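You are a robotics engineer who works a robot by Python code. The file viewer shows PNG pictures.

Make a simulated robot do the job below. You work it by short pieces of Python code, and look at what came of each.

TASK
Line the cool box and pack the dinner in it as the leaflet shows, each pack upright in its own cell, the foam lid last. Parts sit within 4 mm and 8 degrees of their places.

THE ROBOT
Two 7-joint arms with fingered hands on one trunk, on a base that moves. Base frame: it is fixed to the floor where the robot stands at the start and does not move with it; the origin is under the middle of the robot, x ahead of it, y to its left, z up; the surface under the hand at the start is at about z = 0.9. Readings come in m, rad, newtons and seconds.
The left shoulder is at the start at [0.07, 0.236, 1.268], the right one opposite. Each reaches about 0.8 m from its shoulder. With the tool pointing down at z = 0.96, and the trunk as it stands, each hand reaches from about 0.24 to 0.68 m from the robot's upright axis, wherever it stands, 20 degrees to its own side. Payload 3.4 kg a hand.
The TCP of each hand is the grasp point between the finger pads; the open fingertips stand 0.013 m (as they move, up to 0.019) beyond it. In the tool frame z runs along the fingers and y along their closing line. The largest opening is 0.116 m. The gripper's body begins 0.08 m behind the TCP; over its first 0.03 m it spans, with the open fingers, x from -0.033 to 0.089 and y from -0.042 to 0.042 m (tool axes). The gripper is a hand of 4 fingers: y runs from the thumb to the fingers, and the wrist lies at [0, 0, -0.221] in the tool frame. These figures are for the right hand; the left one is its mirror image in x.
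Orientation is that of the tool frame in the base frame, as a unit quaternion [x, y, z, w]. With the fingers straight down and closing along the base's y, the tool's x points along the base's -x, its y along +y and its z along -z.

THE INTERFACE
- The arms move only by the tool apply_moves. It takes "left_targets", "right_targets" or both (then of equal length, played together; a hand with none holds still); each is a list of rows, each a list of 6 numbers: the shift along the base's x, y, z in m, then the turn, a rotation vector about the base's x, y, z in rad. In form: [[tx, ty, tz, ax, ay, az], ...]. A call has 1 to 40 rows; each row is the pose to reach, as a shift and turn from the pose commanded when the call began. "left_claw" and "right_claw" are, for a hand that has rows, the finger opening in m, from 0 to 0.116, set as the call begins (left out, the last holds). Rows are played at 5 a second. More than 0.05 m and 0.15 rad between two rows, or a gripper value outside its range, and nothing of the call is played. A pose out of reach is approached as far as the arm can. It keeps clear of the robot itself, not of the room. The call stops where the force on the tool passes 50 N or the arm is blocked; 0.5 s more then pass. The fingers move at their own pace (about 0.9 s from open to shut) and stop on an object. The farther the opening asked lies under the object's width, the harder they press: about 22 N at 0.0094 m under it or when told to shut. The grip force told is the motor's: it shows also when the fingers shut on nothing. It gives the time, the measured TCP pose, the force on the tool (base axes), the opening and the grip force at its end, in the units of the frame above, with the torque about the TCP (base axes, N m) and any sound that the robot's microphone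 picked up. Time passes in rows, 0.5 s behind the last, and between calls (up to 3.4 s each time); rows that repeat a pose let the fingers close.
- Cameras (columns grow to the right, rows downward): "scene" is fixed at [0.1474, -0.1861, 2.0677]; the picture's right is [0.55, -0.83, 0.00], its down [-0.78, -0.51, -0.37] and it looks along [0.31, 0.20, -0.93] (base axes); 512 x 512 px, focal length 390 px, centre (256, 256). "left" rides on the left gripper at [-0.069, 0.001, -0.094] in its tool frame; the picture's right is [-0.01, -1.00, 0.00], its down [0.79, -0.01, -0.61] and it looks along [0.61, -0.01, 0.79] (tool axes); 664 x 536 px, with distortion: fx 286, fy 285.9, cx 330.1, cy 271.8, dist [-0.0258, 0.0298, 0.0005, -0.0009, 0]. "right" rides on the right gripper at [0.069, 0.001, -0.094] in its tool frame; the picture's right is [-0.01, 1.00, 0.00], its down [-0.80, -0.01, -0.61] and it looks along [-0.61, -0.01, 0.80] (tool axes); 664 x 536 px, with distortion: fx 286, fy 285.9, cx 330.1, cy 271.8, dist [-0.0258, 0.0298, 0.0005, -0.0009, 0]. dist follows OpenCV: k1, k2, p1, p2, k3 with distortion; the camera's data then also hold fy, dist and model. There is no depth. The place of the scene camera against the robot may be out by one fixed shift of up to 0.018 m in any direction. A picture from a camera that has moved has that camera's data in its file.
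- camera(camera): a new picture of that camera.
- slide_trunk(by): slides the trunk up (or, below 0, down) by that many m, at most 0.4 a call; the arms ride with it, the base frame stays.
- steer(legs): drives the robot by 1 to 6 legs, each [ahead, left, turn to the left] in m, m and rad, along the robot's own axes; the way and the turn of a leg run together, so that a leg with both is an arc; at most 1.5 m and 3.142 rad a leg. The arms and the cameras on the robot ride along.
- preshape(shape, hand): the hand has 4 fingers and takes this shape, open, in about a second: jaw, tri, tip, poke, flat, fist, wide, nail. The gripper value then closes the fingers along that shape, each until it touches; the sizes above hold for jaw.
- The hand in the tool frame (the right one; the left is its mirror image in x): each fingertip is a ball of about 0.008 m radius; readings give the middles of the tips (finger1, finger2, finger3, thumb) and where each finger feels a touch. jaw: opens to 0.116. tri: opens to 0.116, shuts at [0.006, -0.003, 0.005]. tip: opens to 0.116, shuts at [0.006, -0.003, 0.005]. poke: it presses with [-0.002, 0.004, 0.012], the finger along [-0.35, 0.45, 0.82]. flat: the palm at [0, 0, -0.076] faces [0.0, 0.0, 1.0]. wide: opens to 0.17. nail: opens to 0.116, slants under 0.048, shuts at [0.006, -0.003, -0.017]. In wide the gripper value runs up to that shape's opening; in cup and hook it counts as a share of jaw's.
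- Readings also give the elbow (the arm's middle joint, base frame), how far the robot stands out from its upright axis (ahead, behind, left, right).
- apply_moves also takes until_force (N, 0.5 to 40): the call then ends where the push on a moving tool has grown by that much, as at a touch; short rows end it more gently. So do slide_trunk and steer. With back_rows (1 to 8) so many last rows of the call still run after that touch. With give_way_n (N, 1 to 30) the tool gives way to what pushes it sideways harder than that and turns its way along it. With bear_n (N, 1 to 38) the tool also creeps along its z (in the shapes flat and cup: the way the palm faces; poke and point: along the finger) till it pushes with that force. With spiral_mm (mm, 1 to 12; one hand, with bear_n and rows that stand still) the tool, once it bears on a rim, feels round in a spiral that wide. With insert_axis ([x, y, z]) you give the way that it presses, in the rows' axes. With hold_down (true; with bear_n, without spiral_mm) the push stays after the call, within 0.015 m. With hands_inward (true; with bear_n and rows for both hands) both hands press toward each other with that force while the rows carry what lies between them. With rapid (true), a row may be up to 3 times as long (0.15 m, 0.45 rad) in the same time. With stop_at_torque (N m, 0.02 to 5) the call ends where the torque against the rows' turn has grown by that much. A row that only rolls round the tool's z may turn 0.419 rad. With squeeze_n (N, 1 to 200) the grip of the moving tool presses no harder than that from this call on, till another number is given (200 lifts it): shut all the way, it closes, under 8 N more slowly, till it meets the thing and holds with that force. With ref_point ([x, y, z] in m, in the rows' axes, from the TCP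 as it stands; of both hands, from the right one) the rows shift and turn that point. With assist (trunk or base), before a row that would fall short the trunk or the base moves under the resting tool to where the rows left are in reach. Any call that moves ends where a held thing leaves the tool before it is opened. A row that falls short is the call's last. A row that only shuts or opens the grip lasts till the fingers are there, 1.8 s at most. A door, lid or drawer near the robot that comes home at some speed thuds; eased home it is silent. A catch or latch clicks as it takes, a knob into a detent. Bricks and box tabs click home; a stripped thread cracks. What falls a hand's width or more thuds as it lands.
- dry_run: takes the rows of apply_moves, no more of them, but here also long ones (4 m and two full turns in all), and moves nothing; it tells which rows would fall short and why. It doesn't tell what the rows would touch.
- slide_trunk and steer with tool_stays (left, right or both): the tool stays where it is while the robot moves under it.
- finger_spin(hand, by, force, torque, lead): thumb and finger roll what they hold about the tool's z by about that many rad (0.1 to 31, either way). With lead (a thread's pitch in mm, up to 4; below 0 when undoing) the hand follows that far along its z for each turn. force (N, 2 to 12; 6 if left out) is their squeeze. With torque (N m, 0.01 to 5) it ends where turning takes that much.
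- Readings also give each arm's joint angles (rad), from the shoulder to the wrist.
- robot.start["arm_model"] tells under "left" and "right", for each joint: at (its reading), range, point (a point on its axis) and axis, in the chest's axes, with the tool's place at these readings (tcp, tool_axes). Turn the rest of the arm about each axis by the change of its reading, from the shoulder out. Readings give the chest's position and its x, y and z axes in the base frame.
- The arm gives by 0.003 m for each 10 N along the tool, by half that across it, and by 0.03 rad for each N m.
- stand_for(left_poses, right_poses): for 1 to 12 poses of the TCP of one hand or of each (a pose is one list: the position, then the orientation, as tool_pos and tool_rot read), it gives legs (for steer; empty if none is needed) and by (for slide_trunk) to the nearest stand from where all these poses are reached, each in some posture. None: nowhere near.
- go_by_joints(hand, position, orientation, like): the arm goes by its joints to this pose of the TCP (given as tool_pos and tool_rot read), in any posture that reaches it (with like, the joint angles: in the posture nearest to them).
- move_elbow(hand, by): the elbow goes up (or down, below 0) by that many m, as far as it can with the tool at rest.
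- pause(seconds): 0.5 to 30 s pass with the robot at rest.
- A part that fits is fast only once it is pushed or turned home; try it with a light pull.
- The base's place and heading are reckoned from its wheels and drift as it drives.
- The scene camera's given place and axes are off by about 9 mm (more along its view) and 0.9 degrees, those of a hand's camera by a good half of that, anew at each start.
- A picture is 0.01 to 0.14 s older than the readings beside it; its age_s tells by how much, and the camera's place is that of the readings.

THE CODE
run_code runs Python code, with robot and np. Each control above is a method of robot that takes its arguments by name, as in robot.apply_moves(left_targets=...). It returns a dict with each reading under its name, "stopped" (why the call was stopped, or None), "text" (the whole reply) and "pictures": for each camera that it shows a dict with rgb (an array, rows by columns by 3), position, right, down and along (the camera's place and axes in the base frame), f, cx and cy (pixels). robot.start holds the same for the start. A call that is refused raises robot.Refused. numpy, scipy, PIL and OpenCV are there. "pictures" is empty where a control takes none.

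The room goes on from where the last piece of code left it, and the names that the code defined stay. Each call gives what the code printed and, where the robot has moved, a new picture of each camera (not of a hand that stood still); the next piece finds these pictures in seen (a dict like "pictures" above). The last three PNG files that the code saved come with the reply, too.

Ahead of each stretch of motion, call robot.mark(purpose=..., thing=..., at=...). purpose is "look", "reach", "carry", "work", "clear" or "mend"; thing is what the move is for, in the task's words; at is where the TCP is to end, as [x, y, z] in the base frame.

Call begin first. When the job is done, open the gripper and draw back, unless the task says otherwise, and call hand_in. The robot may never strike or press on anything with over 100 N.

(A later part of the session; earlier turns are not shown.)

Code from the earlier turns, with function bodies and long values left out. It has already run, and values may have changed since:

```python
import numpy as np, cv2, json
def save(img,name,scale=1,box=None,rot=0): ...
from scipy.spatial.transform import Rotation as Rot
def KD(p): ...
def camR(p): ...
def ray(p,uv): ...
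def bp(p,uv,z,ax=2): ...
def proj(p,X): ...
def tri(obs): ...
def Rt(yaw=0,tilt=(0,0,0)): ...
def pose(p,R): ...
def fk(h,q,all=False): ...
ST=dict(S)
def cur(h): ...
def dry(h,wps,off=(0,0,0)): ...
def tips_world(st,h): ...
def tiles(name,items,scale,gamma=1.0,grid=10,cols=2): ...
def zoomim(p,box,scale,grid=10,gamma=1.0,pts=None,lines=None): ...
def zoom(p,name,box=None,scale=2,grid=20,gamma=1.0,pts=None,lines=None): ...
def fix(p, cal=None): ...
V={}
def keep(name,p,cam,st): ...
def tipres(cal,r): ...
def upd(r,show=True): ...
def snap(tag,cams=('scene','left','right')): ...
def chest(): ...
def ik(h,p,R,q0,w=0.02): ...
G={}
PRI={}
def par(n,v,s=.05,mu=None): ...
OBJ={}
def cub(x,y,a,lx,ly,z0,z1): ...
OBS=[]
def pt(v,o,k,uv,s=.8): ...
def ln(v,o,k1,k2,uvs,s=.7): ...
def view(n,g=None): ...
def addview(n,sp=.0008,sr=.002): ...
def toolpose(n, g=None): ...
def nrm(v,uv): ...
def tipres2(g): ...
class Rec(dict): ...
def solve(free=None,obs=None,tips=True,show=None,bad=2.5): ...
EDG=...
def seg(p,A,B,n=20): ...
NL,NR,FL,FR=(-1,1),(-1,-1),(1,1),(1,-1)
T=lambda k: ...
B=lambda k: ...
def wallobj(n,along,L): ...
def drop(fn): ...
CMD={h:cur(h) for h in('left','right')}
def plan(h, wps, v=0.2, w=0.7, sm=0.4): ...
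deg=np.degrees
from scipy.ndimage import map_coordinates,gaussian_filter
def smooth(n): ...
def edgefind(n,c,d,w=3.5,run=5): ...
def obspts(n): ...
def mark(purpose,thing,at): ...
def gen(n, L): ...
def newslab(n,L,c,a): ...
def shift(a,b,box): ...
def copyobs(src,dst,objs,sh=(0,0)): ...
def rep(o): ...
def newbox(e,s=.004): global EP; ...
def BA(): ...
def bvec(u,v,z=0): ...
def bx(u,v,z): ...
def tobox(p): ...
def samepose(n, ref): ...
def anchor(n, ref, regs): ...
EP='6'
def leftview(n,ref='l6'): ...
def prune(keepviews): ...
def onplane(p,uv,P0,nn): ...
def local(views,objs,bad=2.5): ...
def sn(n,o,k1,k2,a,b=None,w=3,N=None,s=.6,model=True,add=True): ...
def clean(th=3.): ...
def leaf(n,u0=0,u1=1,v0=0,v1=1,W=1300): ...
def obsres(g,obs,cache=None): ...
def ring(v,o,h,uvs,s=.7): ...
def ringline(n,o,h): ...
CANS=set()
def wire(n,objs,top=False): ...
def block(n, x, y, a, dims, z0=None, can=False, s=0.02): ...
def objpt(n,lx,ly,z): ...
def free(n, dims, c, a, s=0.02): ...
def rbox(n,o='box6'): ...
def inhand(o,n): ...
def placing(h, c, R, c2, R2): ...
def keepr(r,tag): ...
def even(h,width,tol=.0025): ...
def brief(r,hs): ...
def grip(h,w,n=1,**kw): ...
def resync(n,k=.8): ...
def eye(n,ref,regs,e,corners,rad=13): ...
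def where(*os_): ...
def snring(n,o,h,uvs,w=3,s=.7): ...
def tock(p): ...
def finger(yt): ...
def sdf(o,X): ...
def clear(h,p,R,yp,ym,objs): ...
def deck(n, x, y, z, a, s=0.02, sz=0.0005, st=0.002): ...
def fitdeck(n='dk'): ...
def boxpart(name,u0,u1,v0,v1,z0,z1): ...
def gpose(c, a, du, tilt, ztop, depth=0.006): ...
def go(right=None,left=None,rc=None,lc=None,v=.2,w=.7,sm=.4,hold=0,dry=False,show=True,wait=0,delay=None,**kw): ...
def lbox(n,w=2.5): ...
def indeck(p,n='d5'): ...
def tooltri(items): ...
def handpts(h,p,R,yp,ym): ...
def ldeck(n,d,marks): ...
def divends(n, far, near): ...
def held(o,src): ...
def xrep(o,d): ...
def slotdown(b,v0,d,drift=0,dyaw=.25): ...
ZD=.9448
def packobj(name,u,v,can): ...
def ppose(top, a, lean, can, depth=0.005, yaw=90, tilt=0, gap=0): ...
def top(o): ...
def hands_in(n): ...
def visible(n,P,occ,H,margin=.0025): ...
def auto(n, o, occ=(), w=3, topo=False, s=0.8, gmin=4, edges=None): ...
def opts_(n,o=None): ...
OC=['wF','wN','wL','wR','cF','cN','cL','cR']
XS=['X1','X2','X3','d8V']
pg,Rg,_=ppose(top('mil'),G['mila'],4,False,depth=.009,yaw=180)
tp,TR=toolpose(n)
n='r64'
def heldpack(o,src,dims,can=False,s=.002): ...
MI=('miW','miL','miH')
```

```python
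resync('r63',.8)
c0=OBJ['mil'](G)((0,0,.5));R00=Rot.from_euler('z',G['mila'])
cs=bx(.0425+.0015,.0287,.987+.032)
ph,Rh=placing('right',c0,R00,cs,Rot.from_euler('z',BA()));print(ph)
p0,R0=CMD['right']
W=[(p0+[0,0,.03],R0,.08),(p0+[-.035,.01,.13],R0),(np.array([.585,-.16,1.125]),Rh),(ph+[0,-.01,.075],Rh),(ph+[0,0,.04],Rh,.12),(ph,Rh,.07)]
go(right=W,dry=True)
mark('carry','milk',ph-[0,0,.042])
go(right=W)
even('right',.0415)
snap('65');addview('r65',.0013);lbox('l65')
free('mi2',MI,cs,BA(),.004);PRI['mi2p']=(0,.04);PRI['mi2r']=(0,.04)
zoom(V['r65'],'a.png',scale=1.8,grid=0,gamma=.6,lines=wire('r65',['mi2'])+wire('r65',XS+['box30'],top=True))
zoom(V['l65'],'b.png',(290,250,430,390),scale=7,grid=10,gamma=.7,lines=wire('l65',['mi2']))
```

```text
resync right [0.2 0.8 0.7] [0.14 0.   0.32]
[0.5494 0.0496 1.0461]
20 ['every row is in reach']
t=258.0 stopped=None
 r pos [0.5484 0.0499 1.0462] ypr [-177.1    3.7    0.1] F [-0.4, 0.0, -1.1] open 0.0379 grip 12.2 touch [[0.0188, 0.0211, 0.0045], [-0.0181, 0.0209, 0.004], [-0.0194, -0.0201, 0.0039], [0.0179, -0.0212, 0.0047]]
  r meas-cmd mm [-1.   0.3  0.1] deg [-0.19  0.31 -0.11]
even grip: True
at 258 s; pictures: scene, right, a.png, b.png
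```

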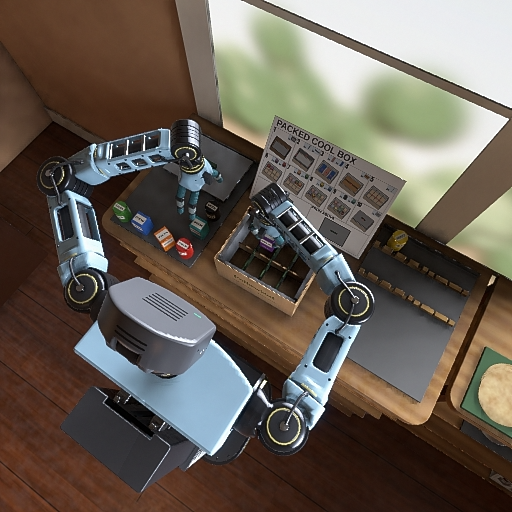

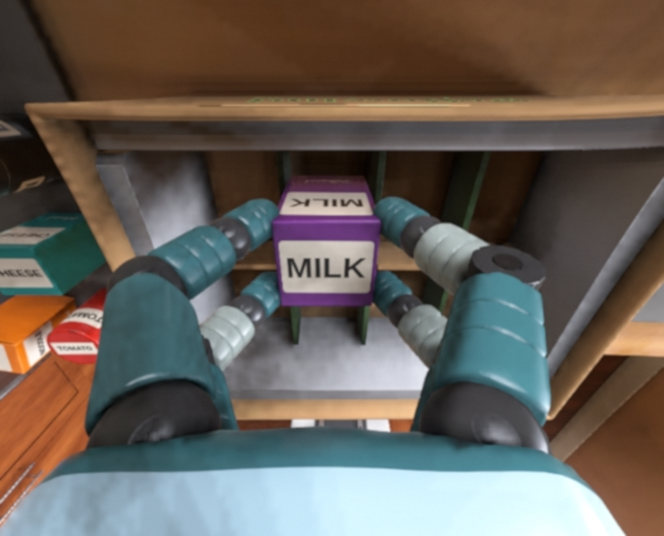

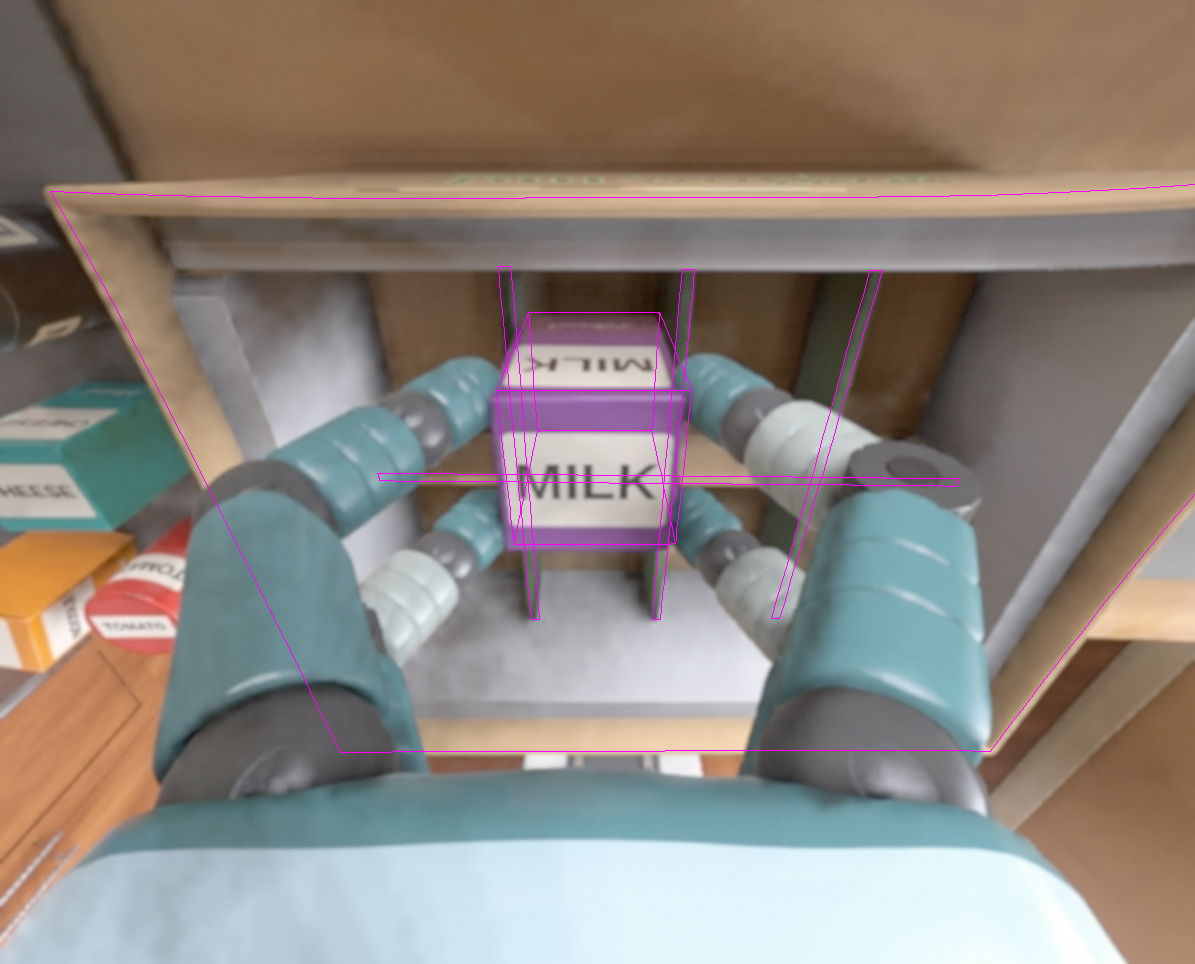

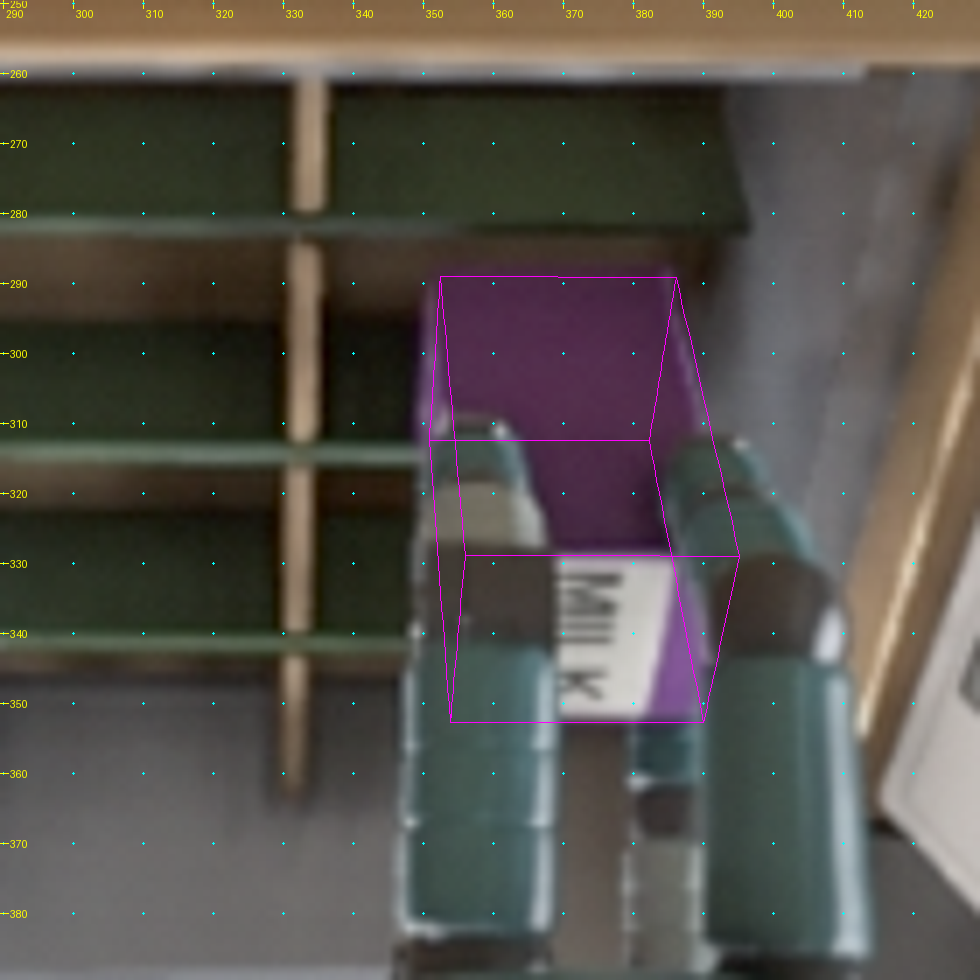

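```python
def edge2(n,c,d,w,sides,run=2):
    img=smooth(n);nr=np.array([-d[1],d[0]]);s=np.arange(-w-4,w+4.01,.25);a=np.linspace(-run,run,2*int(run)+1)
    Q=c+s[:,None,None]*nr+a[None,:,None]*d
    prof=np.stack([map_coordinates(img[...,k],[Q[...,1],Q[...,0]],order=1,mode='nearest').mean(1) for k in range(3)],1)
    g=np.r_[0,0,np.linalg.norm(prof[4:]-prof[:-4],axis=1),0,0]
    mx=prof.max(1);lab=((mx-prof.min(1))<.25*mx)&(mx>85)
    pk=[i for i in range(9,len(g)-9) if g[i]>=g[i-1] and g[i]>=g[i+1] and abs(s[i])<=w and not any(lab[i+7*sd] for sd in sides)]
    if not pk: return None,0
    i=max(pk,key=lambda i:g[i]*np.exp(-.5*(s[i]/(w*.8))**2));lo=hi=i
    while lo>0 and g[lo-1]<=g[lo] and g[lo-1]>.6*g[i]: lo-=1
    while hi<len(g)-1 and g[hi+1]<=g[hi] and g[hi+1]>.6*g[i]: hi+=1
    ww=g[lo:hi+1]-.6*g[i];return c+(s[lo:hi+1]*ww).sum()/ww.sum()*nr,g[i]
def apack(n,o,occ=(),w=3,s=.7,gmin=3.5):
    H=hands_in(n);f=OBJ[o](G);p=view(n);oc=[(o,-.0003)]+[(x,.002) for x in occ];cnt=0
    OBS[:]=[x for x in OBS if not(x[0]==n and x[1]==o and x[3] is not None)]
    A=np.linspace(0,2*np.pi,24,endpoint=False)
    ks=[(np.cos(a),np.sin(a),h) for a in A for h in(0,1)] if o in CANS else [(i,j,h) for i in(-1,1) for j in(-1,1) for h in(0,1)]
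    hull=cv2.convexHull(proj(p,np.array([f(k) for k in ks])).astype(np.float32))
    def run(P,P2):
        out=[]
        for q,q2,ok in zip(proj(p,P),proj(p,P2),visible(n,P,oc,H)):
            if not ok: continue
            d=(q2-q)/np.linalg.norm(q2-q);nr=np.array([-d[1],d[0]])
            sides=[sd for sd in(-1,1) if cv2.pointPolygonTest(hull,tuple(map(float,q+2.5*sd*nr)),False)>0]
            e,g=edge2(n,q,d,w,sides)
            if e is not None and g>gmin: out.append(e)
        return out
    if o in CANS:
        for h in(1,0):
            out=run(np.array([f((np.cos(a),np.sin(a),h)) for a in A]),np.array([f((np.cos(a+.02),np.sin(a+.02),h)) for a in A]))
            if out: ring(n,o,h,out,s);cnt+=len(out)
        return cnt
    for k1,k2 in EDG:
        a,b=f(k1),f(k2);P=a+np.linspace(.1,.9,6)[:,None]*(b-a)
        if np.linalg.norm(proj(p,a)-proj(p,b))<10: continue
        out=run(P,P+.01*(b-a))
        if out: ln(n,o,k1,k2,out,s);cnt+=len(out)
    return cnt
def boxview(n,packs=(),w=3):
    # tie a hand's picture to the rim and the dividers
    cnt=auto(n,'box'+EP,list(packs),w=w,topo=True,gmin=4)
    for o in XS: cnt+=auto(n,o,[x for x in OC+XS if x!=o]+list(packs),w=min(w,2.5),topo=True,gmin=3,s=1.)
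    return cnt
for w in(4,3,2):
    print(boxview('r65',['mi2'],w),apack('r65','mi2',w=w),apack('l65','mi2',w=w));local(['r65','l65'],['mi2'])
c,R=inhand('mi2','r65')
tiles('a.png',[(V['r65'],(230,140,430,360),None,None),(V['l65'],(320,270,420,380),None,wire('l65',['mi2']))],4.5,grid=0,gamma=.6)
zoom(V['r65'],'b.png',scale=1.8,grid=0,gamma=.6,lines=wire('r65',['mi2'])+wire('r65',XS+['box30'],top=True),pts=opts_('r65'))
```

```text
22 33 18
rms 1.23 n 18
  bad ('l65', 'mi2', (-1, -1, 1), (1, -1, 1)) [4.6]
mi2x=0.5478(0.2) mi2y=0.0500(0.2) mi2z=1.0189(0.3) mi2a=0.0483(6.1) mi2p=0.0067(3.4) mi2r=0.0020(4.8)
23 36 19
rms 0.95 n 18
mi2x=0.5477(0.2) mi2y=0.0501(0.2) mi2z=1.0190(0.3) mi2a=0.0490(5.8) mi2p=0.0061(3.3) mi2r=0.0016(4.8)
23 37 18
rms 0.82 n 18
mi2x=0.5477(0.2) mi2y=0.0501(0.2) mi2z=1.0189(0.3) mi2a=0.0503(5.5) mi2p=0.0058(3.3) mi2r=0.0012(4.6)
tool [0.5476 0.0507 1.0457] cmd [0.5494 0.0496 1.0461] in hand [-1.7  0.6 26.7] obj in box [  42.1   30.  1018.9] ypr [0.1  0.33 0.07]
at 258 s; pictures: a.png, b.png
```

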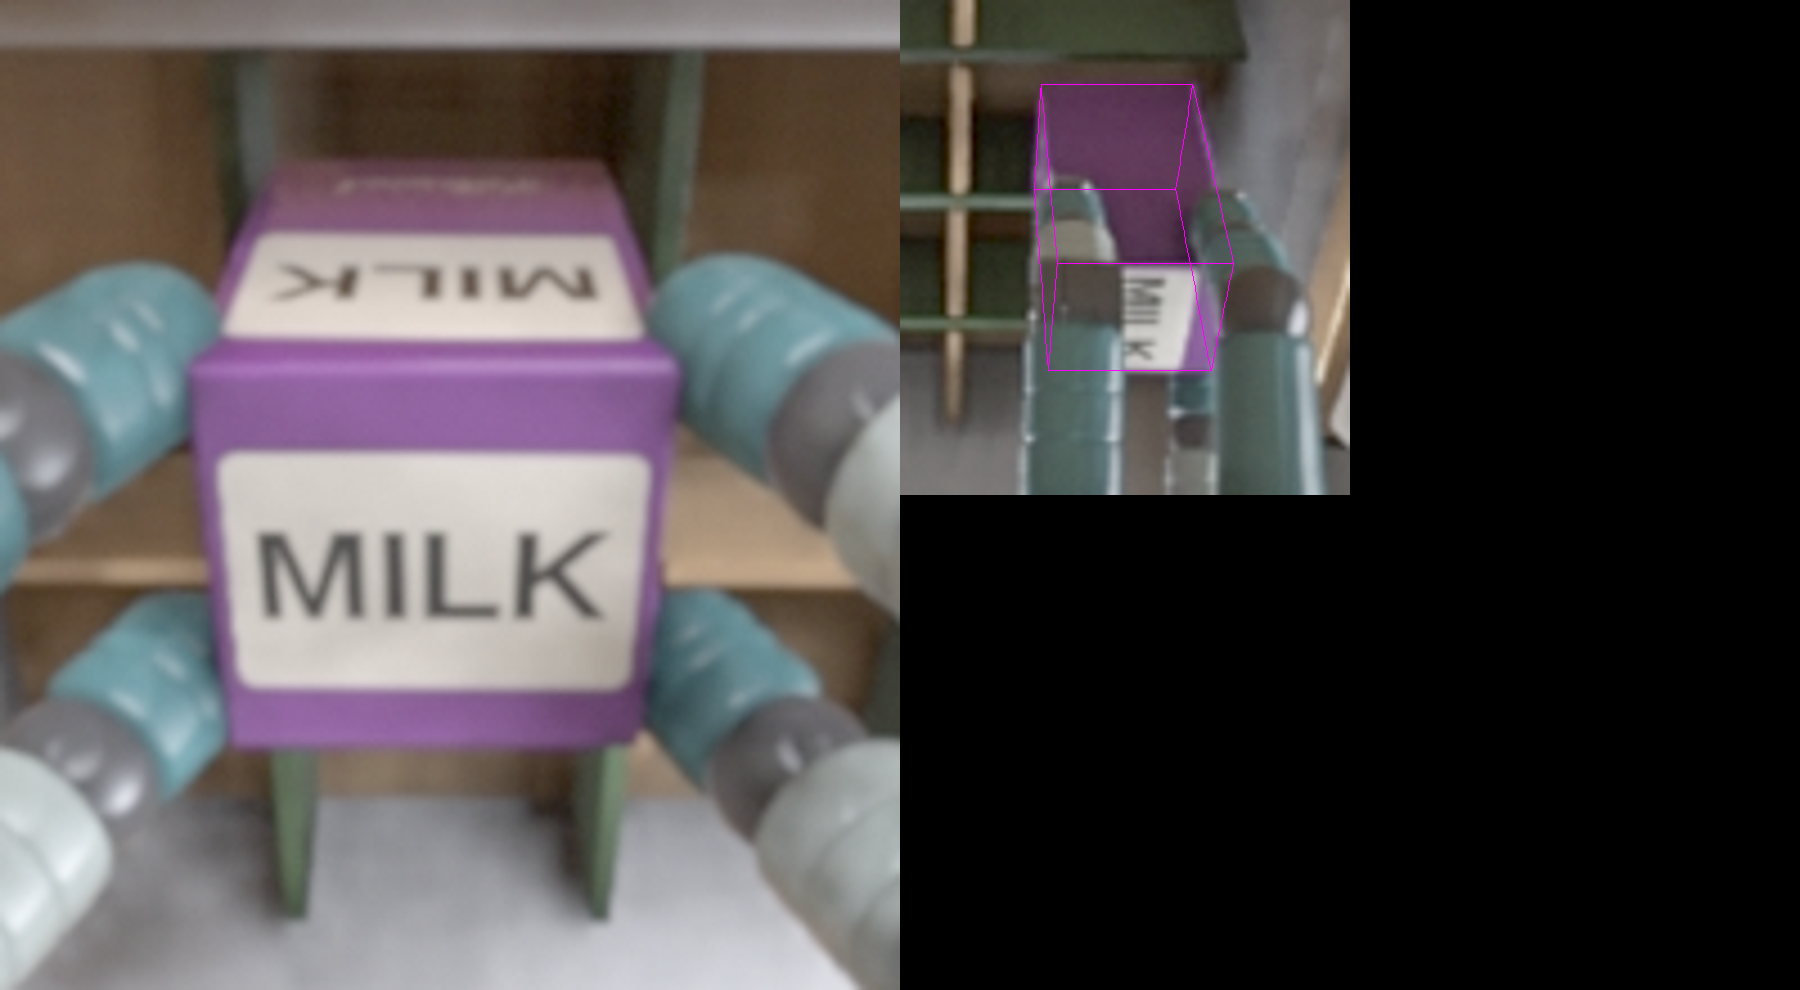

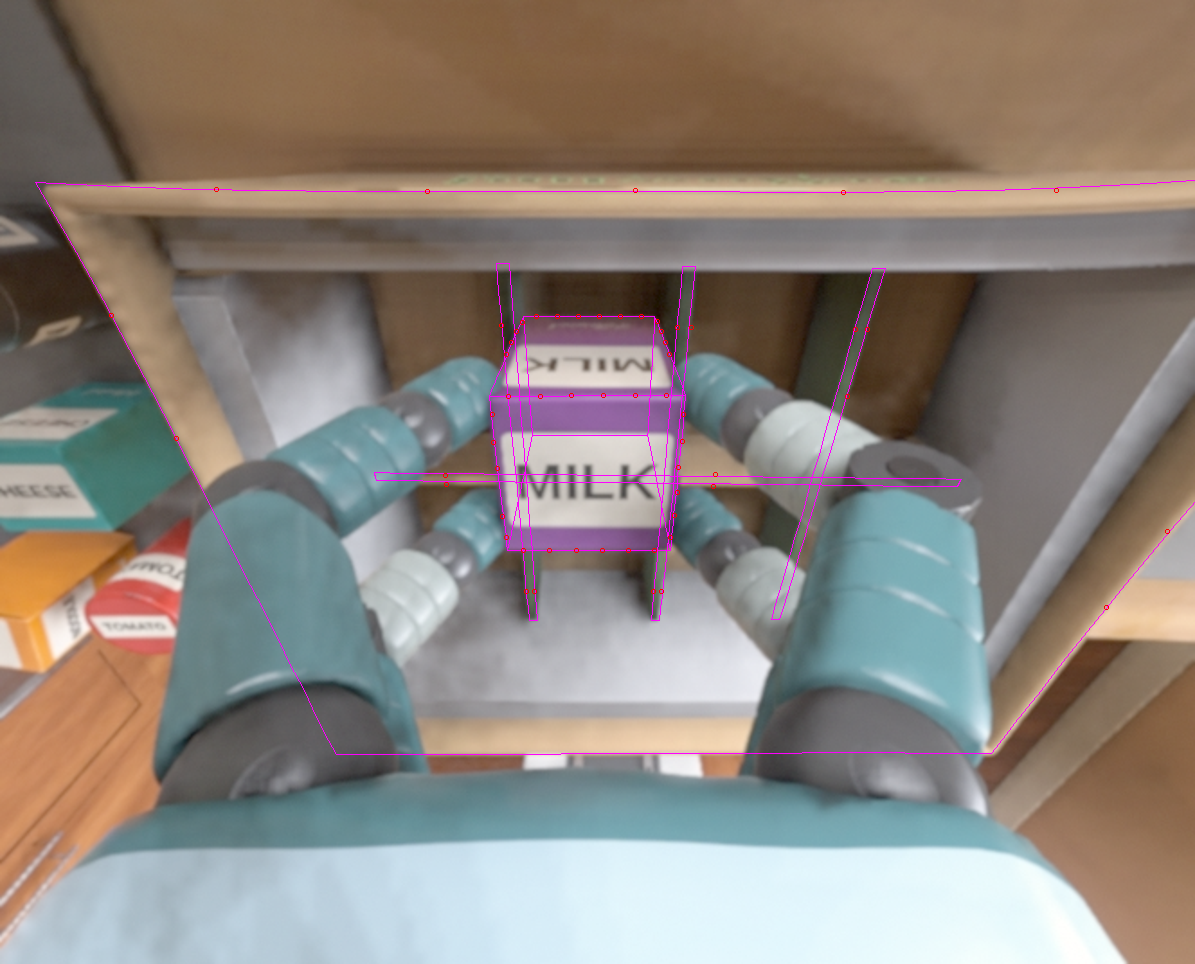

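```python
def setdown(h,c,R,u,v,hh,dyaw=None,F=3,extra=.003):
    R2=Rot.from_euler('z',BA() if dyaw is None else dyaw)
    p1,R1=placing(h,c,R,bx(u,v,c[2]-.004),R2);p2=p1.copy();p2[2]+=(ZD+hh/2-extra)-(c[2]-.004)
    z0=cur(h)[0][2];r=go(**{h:[(p1,R1,.02),(p2,R1,.025)]},sm=.2,until_force=F)
    print('went down',round((z0-cur(h)[0][2])*1000,1),'expected',round((c[2]-ZD-hh/2)*1000,1));return r
r=setdown('right',c,R,.0423,.0283,G['miH'])
snap('66')
zoom(V['l66'],'b.png',(290,250,430,390),scale=7,grid=10,gamma=.7)
```

```text
t=260.9 stopped=stopped in row 11 (right hand): the force on the tool changed by as much as was asked; the commanded pose now lies on the row's line, as far along as the tool got
 r pos [0.5489 0.0466 1.0065] ypr [-177.     4.5    0.3] F [-0.5, -0.9, -0.5] open 0.0379 grip 11.6 touch [[0.0195, 0.0208, 0.0053], [-0.0184, 0.0211, 0.0034], [-0.0187, -0.0211, 0.0039], [0.0191, -0.021, 0.0046]]
  r meas-cmd mm [-0.6 -1.3  0. ] deg [-0.35 -0.16  0.09]
went down 39.7 expected 42.1
at 261 s; pictures: scene, right, b.png
```

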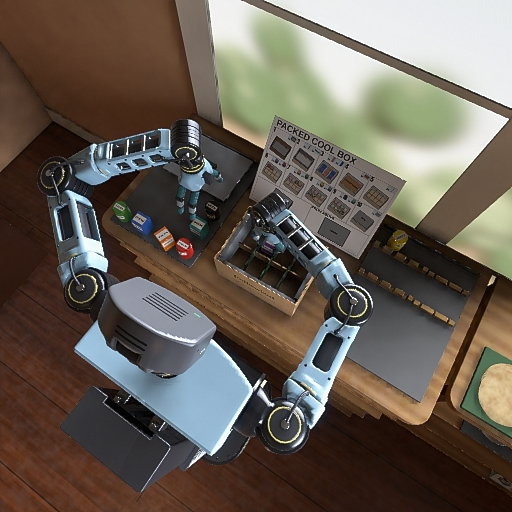

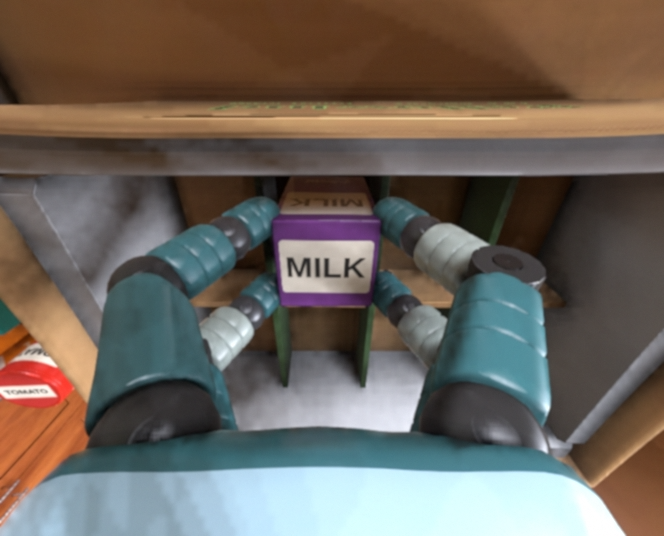

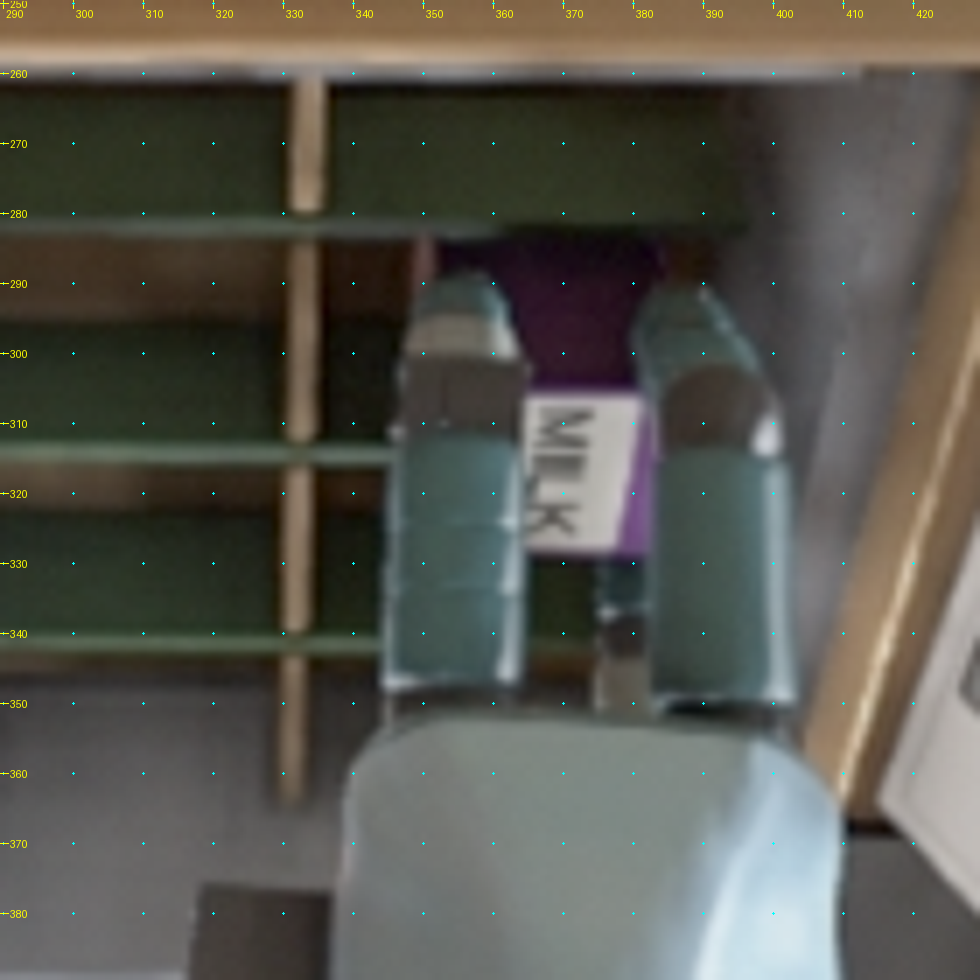

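```python
ZD=.9465
p0,R0=CMD['right']
mark('clear','milk',p0+[0,0,.03])
grip('right',.052,squeeze_n=200)
assert ST['right_opening']>.048
go(right=[(p0+[0,0,.03],R0,.08)],sm=.2)
packobj('me',.0423,.0283,False)
px=np.array([G['X1x']+.0012,G['X1y']-.0003,.9785]);Rx=Rt(180+deg(G['X1a']))
print(clear('right',px,Rx,.015,.015,OC+['me','X1','X2','d8V']))
mark('mend','cardboard deck',px)
go(right=[(px+[.005,.02,.058],Rx,.12),(px+[0,0,.03],Rx,.1),(px,Rx,.05)],rc=.014,sm=.3)
snap('67');addview('r67',.0013);lbox('l67')
zoom(V['r67'],'b.png',scale=1.8,grid=0,gamma=.6,lines=wire('r67',XS+['box30','me'],top=True))
zoom(V['l67'],'a.png',(260,250,430,390),scale=6,grid=10,gamma=.7,lines=wire('l67',['me'],top=True))
```

```text
t=261.8 stopped=None
 r pos [0.5486 0.0467 1.0067] ypr [-177.     4.5    0.3] F [0.39, -0.06, 0.0] open 0.0516 grip 0.0 touch None
t=262.9 stopped=None
 r pos [0.5467 0.0466 1.0366] ypr [-177.     4.5    0.2] F [-0.5, 0.9, -0.1] open 0.0516 grip 0.0 touch None
  r meas-cmd mm [-2.8 -1.3  0.1] deg [-0.24 -0.16  0.1 ]
{'wF': 34.0, 'wN': 53.9, 'wL': 126.5, 'wR': 6.6, 'cF': 26.3, 'cN': 58.0, 'cL': 139.3, 'cR': 19.4, 'me': 16.0, 'X1': 4.8, 'X2': 20.9, 'd8V': 8.1}
t=265.4 stopped=None
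 r pos [ 0.5081 -0.0458  0.9792] ypr [-177.8   -0.1    0.3] F [0.5, 0.1, -0.4] open 0.0133 grip 0.0 touch None
  r meas-cmd mm [-0.3 -4.   0.7] deg [-0.35  0.11  0.08]
at 265 s; pictures: scene, right, b.png, a.png
```

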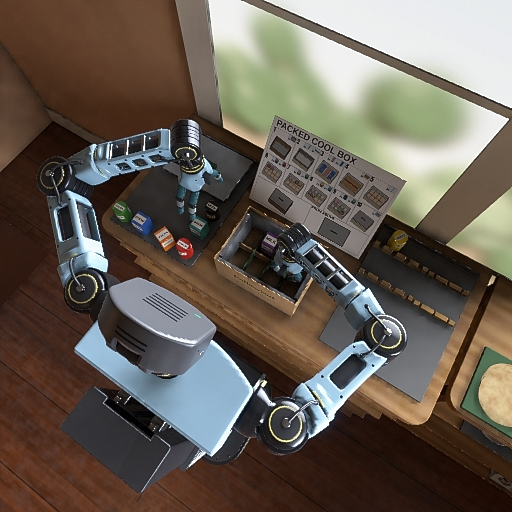

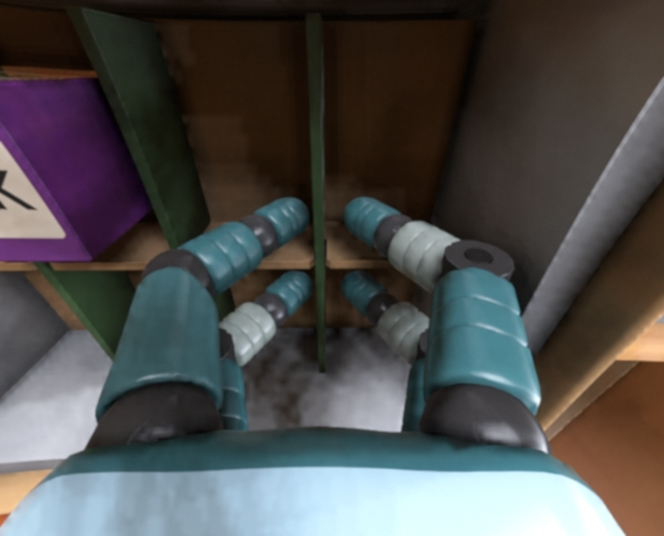

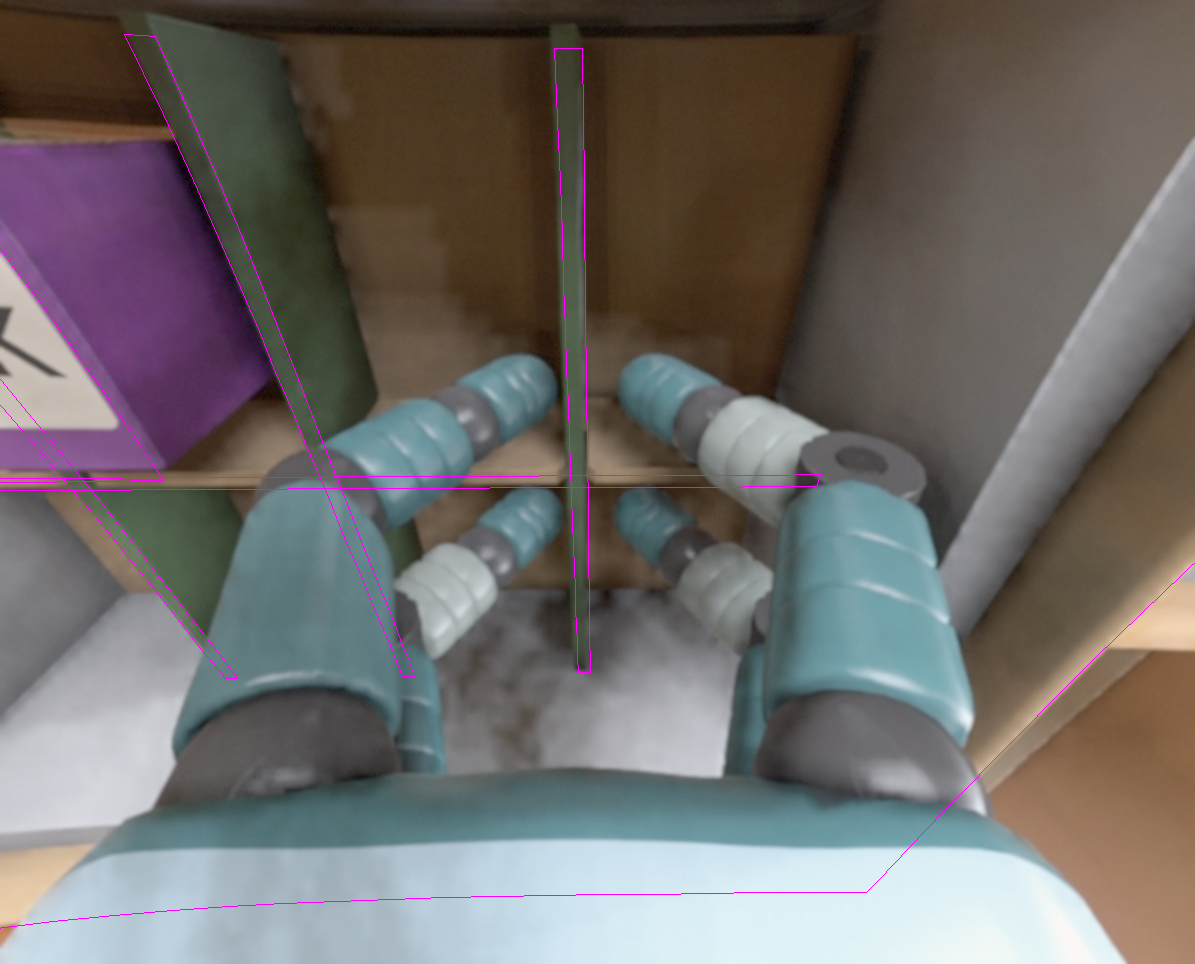

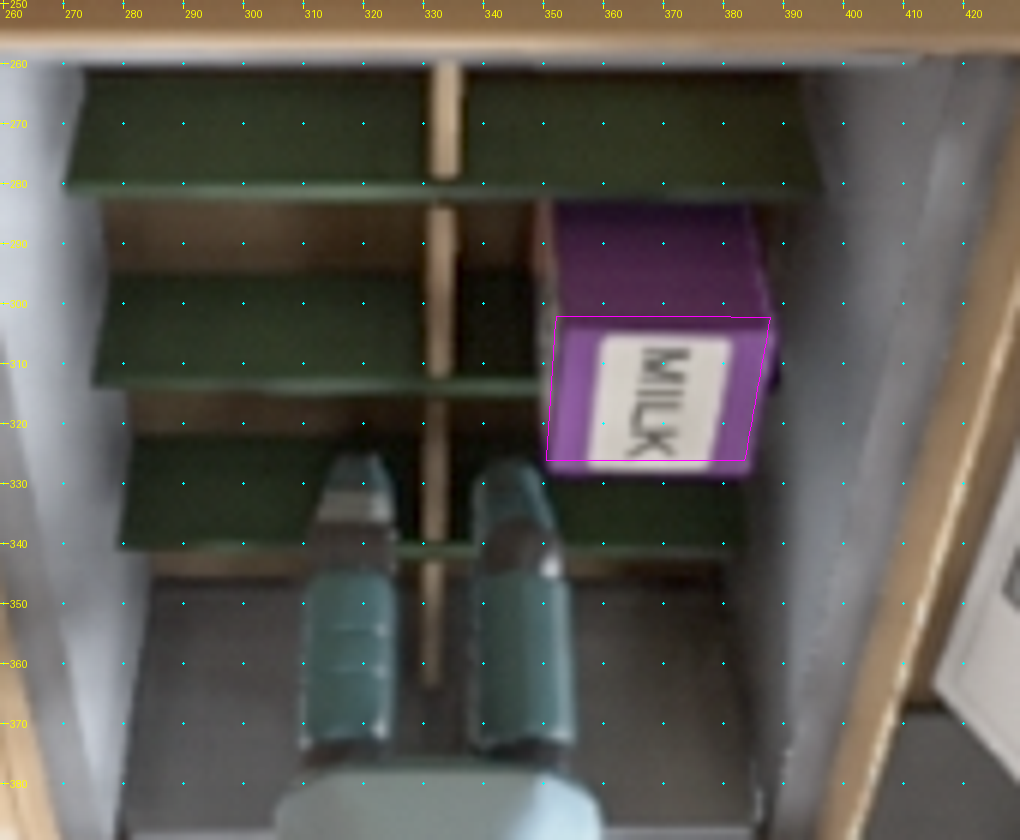

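```python
block('Pmil',*bx(.043,.027,0)[:2],BA(),MI,z0=ZD,s=.003);PRI['Pmilz']=(ZD,.0007)
pt('r67','X1',T(FL),(306.3,13.5),.8);pt('r67','X1',T(FR),(320.5,13.5),.8);pt('r67','X1',T(NL),(319,372.5),.8);pt('r67','X1',T(NR),(326,372.5),.8)
local(['r67'],[])
for w in(3,2):
    print(boxview('r67',['Pmil'],w),apack('r67','Pmil',XS,w=w),apack('l67','Pmil',XS,w=w));local(['r67','l67'],['Pmil'])
where('Pmil');tp,TR=toolpose('r67');print(tobox(tp),tobox(CMD['right'][0]))
zoom(V['l67'],'a.png',(320,270,420,350),scale=8,grid=0,gamma=.7,lines=wire('l67',['Pmil']),pts=opts_('l67'))
```

```text
rms 0.56 n 6

22 8 30
rms 1.15 n 16
Pmilx=0.5485(0.1) Pmily=0.0453(0.7) Pmila=0.0499(5.1) Pmilz=0.9467(0.3)
21 13 31
rms 0.88 n 16
Pmilx=0.5486(0.1) Pmily=0.0450(0.2) Pmila=0.0482(4.5) Pmilz=0.9465(0.3)
Pmil [42.7 24.8] yaw -0.02
[-0.0035 -0.0616  0.9767] [-0.0016 -0.0599  0.9785]
at 265 s; pictures: a.png
```

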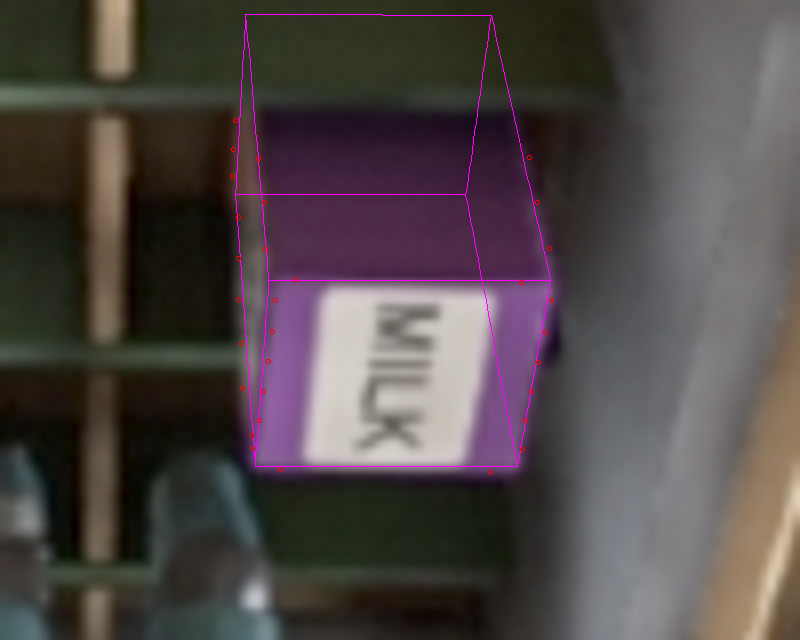

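```python
print([round(G[f'r67_{i}']*1000,1) for i in range(6)],[round(G[f'l67_{i}']*1000,1) for i in range(6)])
zoom(V['r67'],'b.png',(0,0,400,400),scale=3.3,grid=20,gamma=.55,lines=wire('r67',['Pmil','X1','X2','d8V']),pts=opts_('r67'))
addview('r66',.0013)
zoom(V['r66'],'a.png',(150,150,550,420),scale=3.3,grid=20,gamma=.55,lines=wire('r66',['Pmil','X1','X2','X3','d8V']))
```

```text
[np.float64(-2.5), np.float64(-0.6), np.float64(-1.0), np.float64(0.8), np.float64(-1.9), np.float64(0.2)] [np.float64(-0.7), np.float64(0.6), np.float64(0.1), np.float64(-0.8), np.float64(-0.3), np.float64(-0.8)]
at 265 s; pictures: b.png, a.png
```

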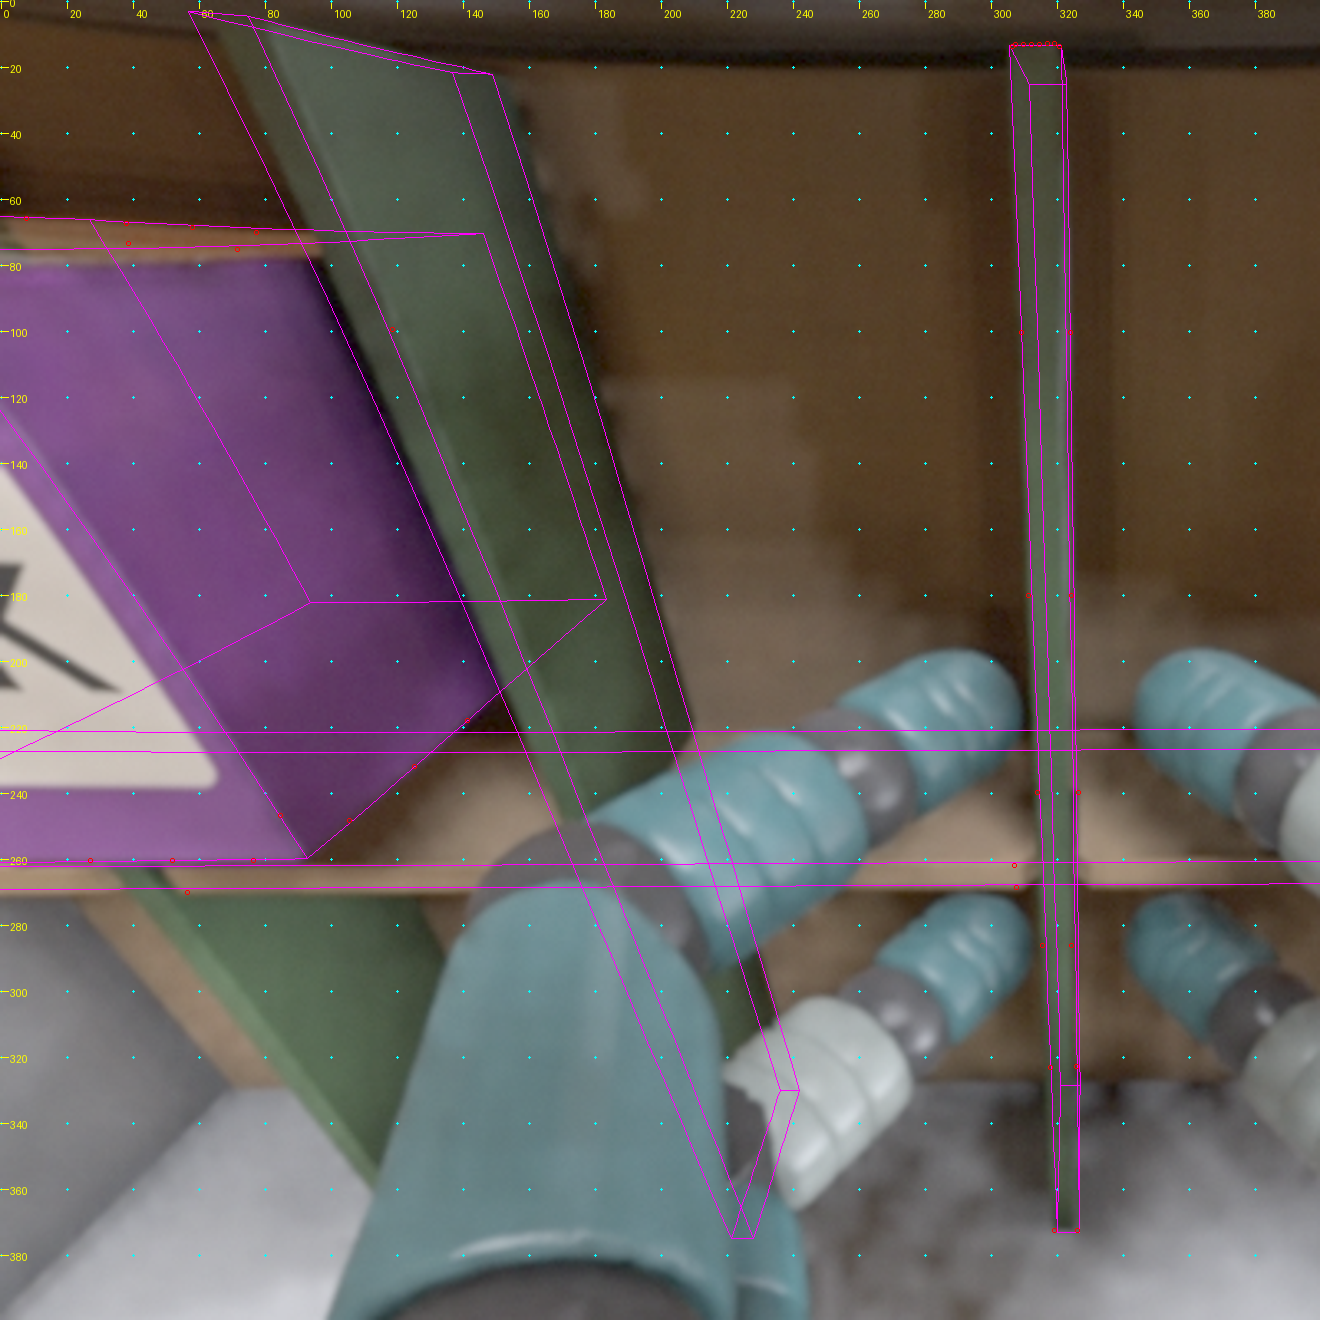

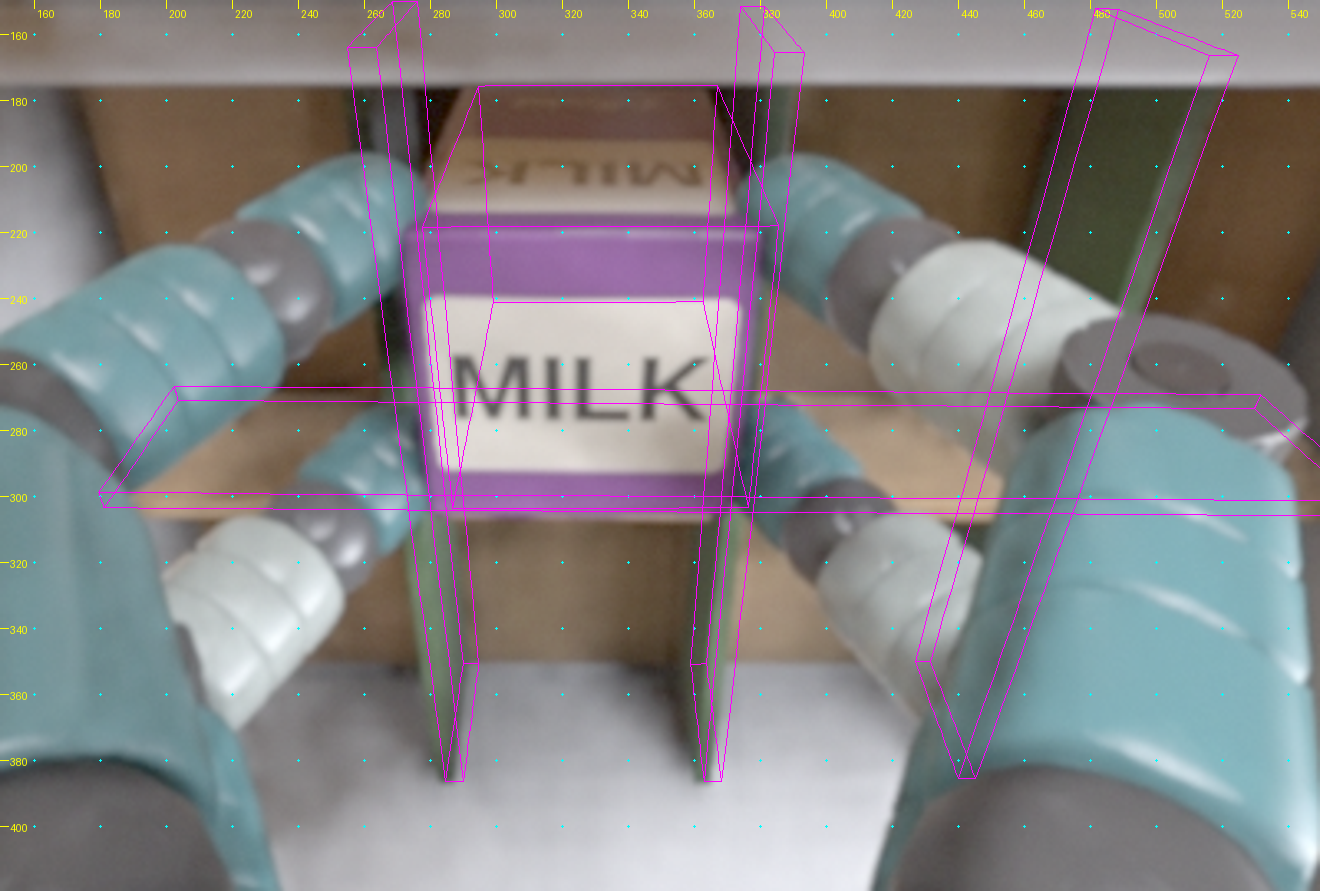

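```python
p0,R0=CMD['right']
go(right=[(p0+bvec(0,.003,0),R0,.02)],sm=0,rc=0.0,squeeze_n=12,hold=2)
if even('right',.004):
    p0,R0=CMD['right']
    go(right=[(p0+bvec(.0027,.0016,0),Rot.from_euler('z',.6,degrees=True)*R0,.006)],sm=.2)
snap('68');addview('r68',.0013);lbox('l68')
local(['l68'],[])
zoom(V['l68'],'a.png',(260,250,430,390),scale=6,grid=10,gamma=.7,lines=wire('l68',['Pmil']+XS,top=True))
```

```text
t=266.6 stopped=None
 r pos [ 0.5069 -0.0413  0.9783] ypr [-177.8   -0.1    0.3] F [-0.13, 0.18, 0.58] open 0.0000 grip 12.1 touch [[0.0192, 0.0018, 0.0045], [-0.0184, 0.0016, 0.0037], [-0.0187, -0.0025, 0.0043], [0.0179, -0.0023, 0.0043]]
  r meas-cmd mm [-1.4 -2.5 -0.2] deg [-0.35  0.11  0.08]
even grip: True
t=268.4 stopped=None
 r pos [ 0.5111 -0.0386  0.9784] ypr [-177.4   -0.4    0.5] F [-0.2, -0.3, 0.1] open 0.0000 grip 12.2 touch [[0.0189, 0.0029, 0.0048], [-0.0192, 0.0028, 0.0034], [-0.0197, -0.0021, 0.0041], [0.0178, -0.0014, 0.005]]
  r meas-cmd mm [ 0.2 -1.5 -0.1] deg [-0.47  0.33 -0.06]
rms 0.71 n 6
at 268 s; pictures: scene, right, a.png
```

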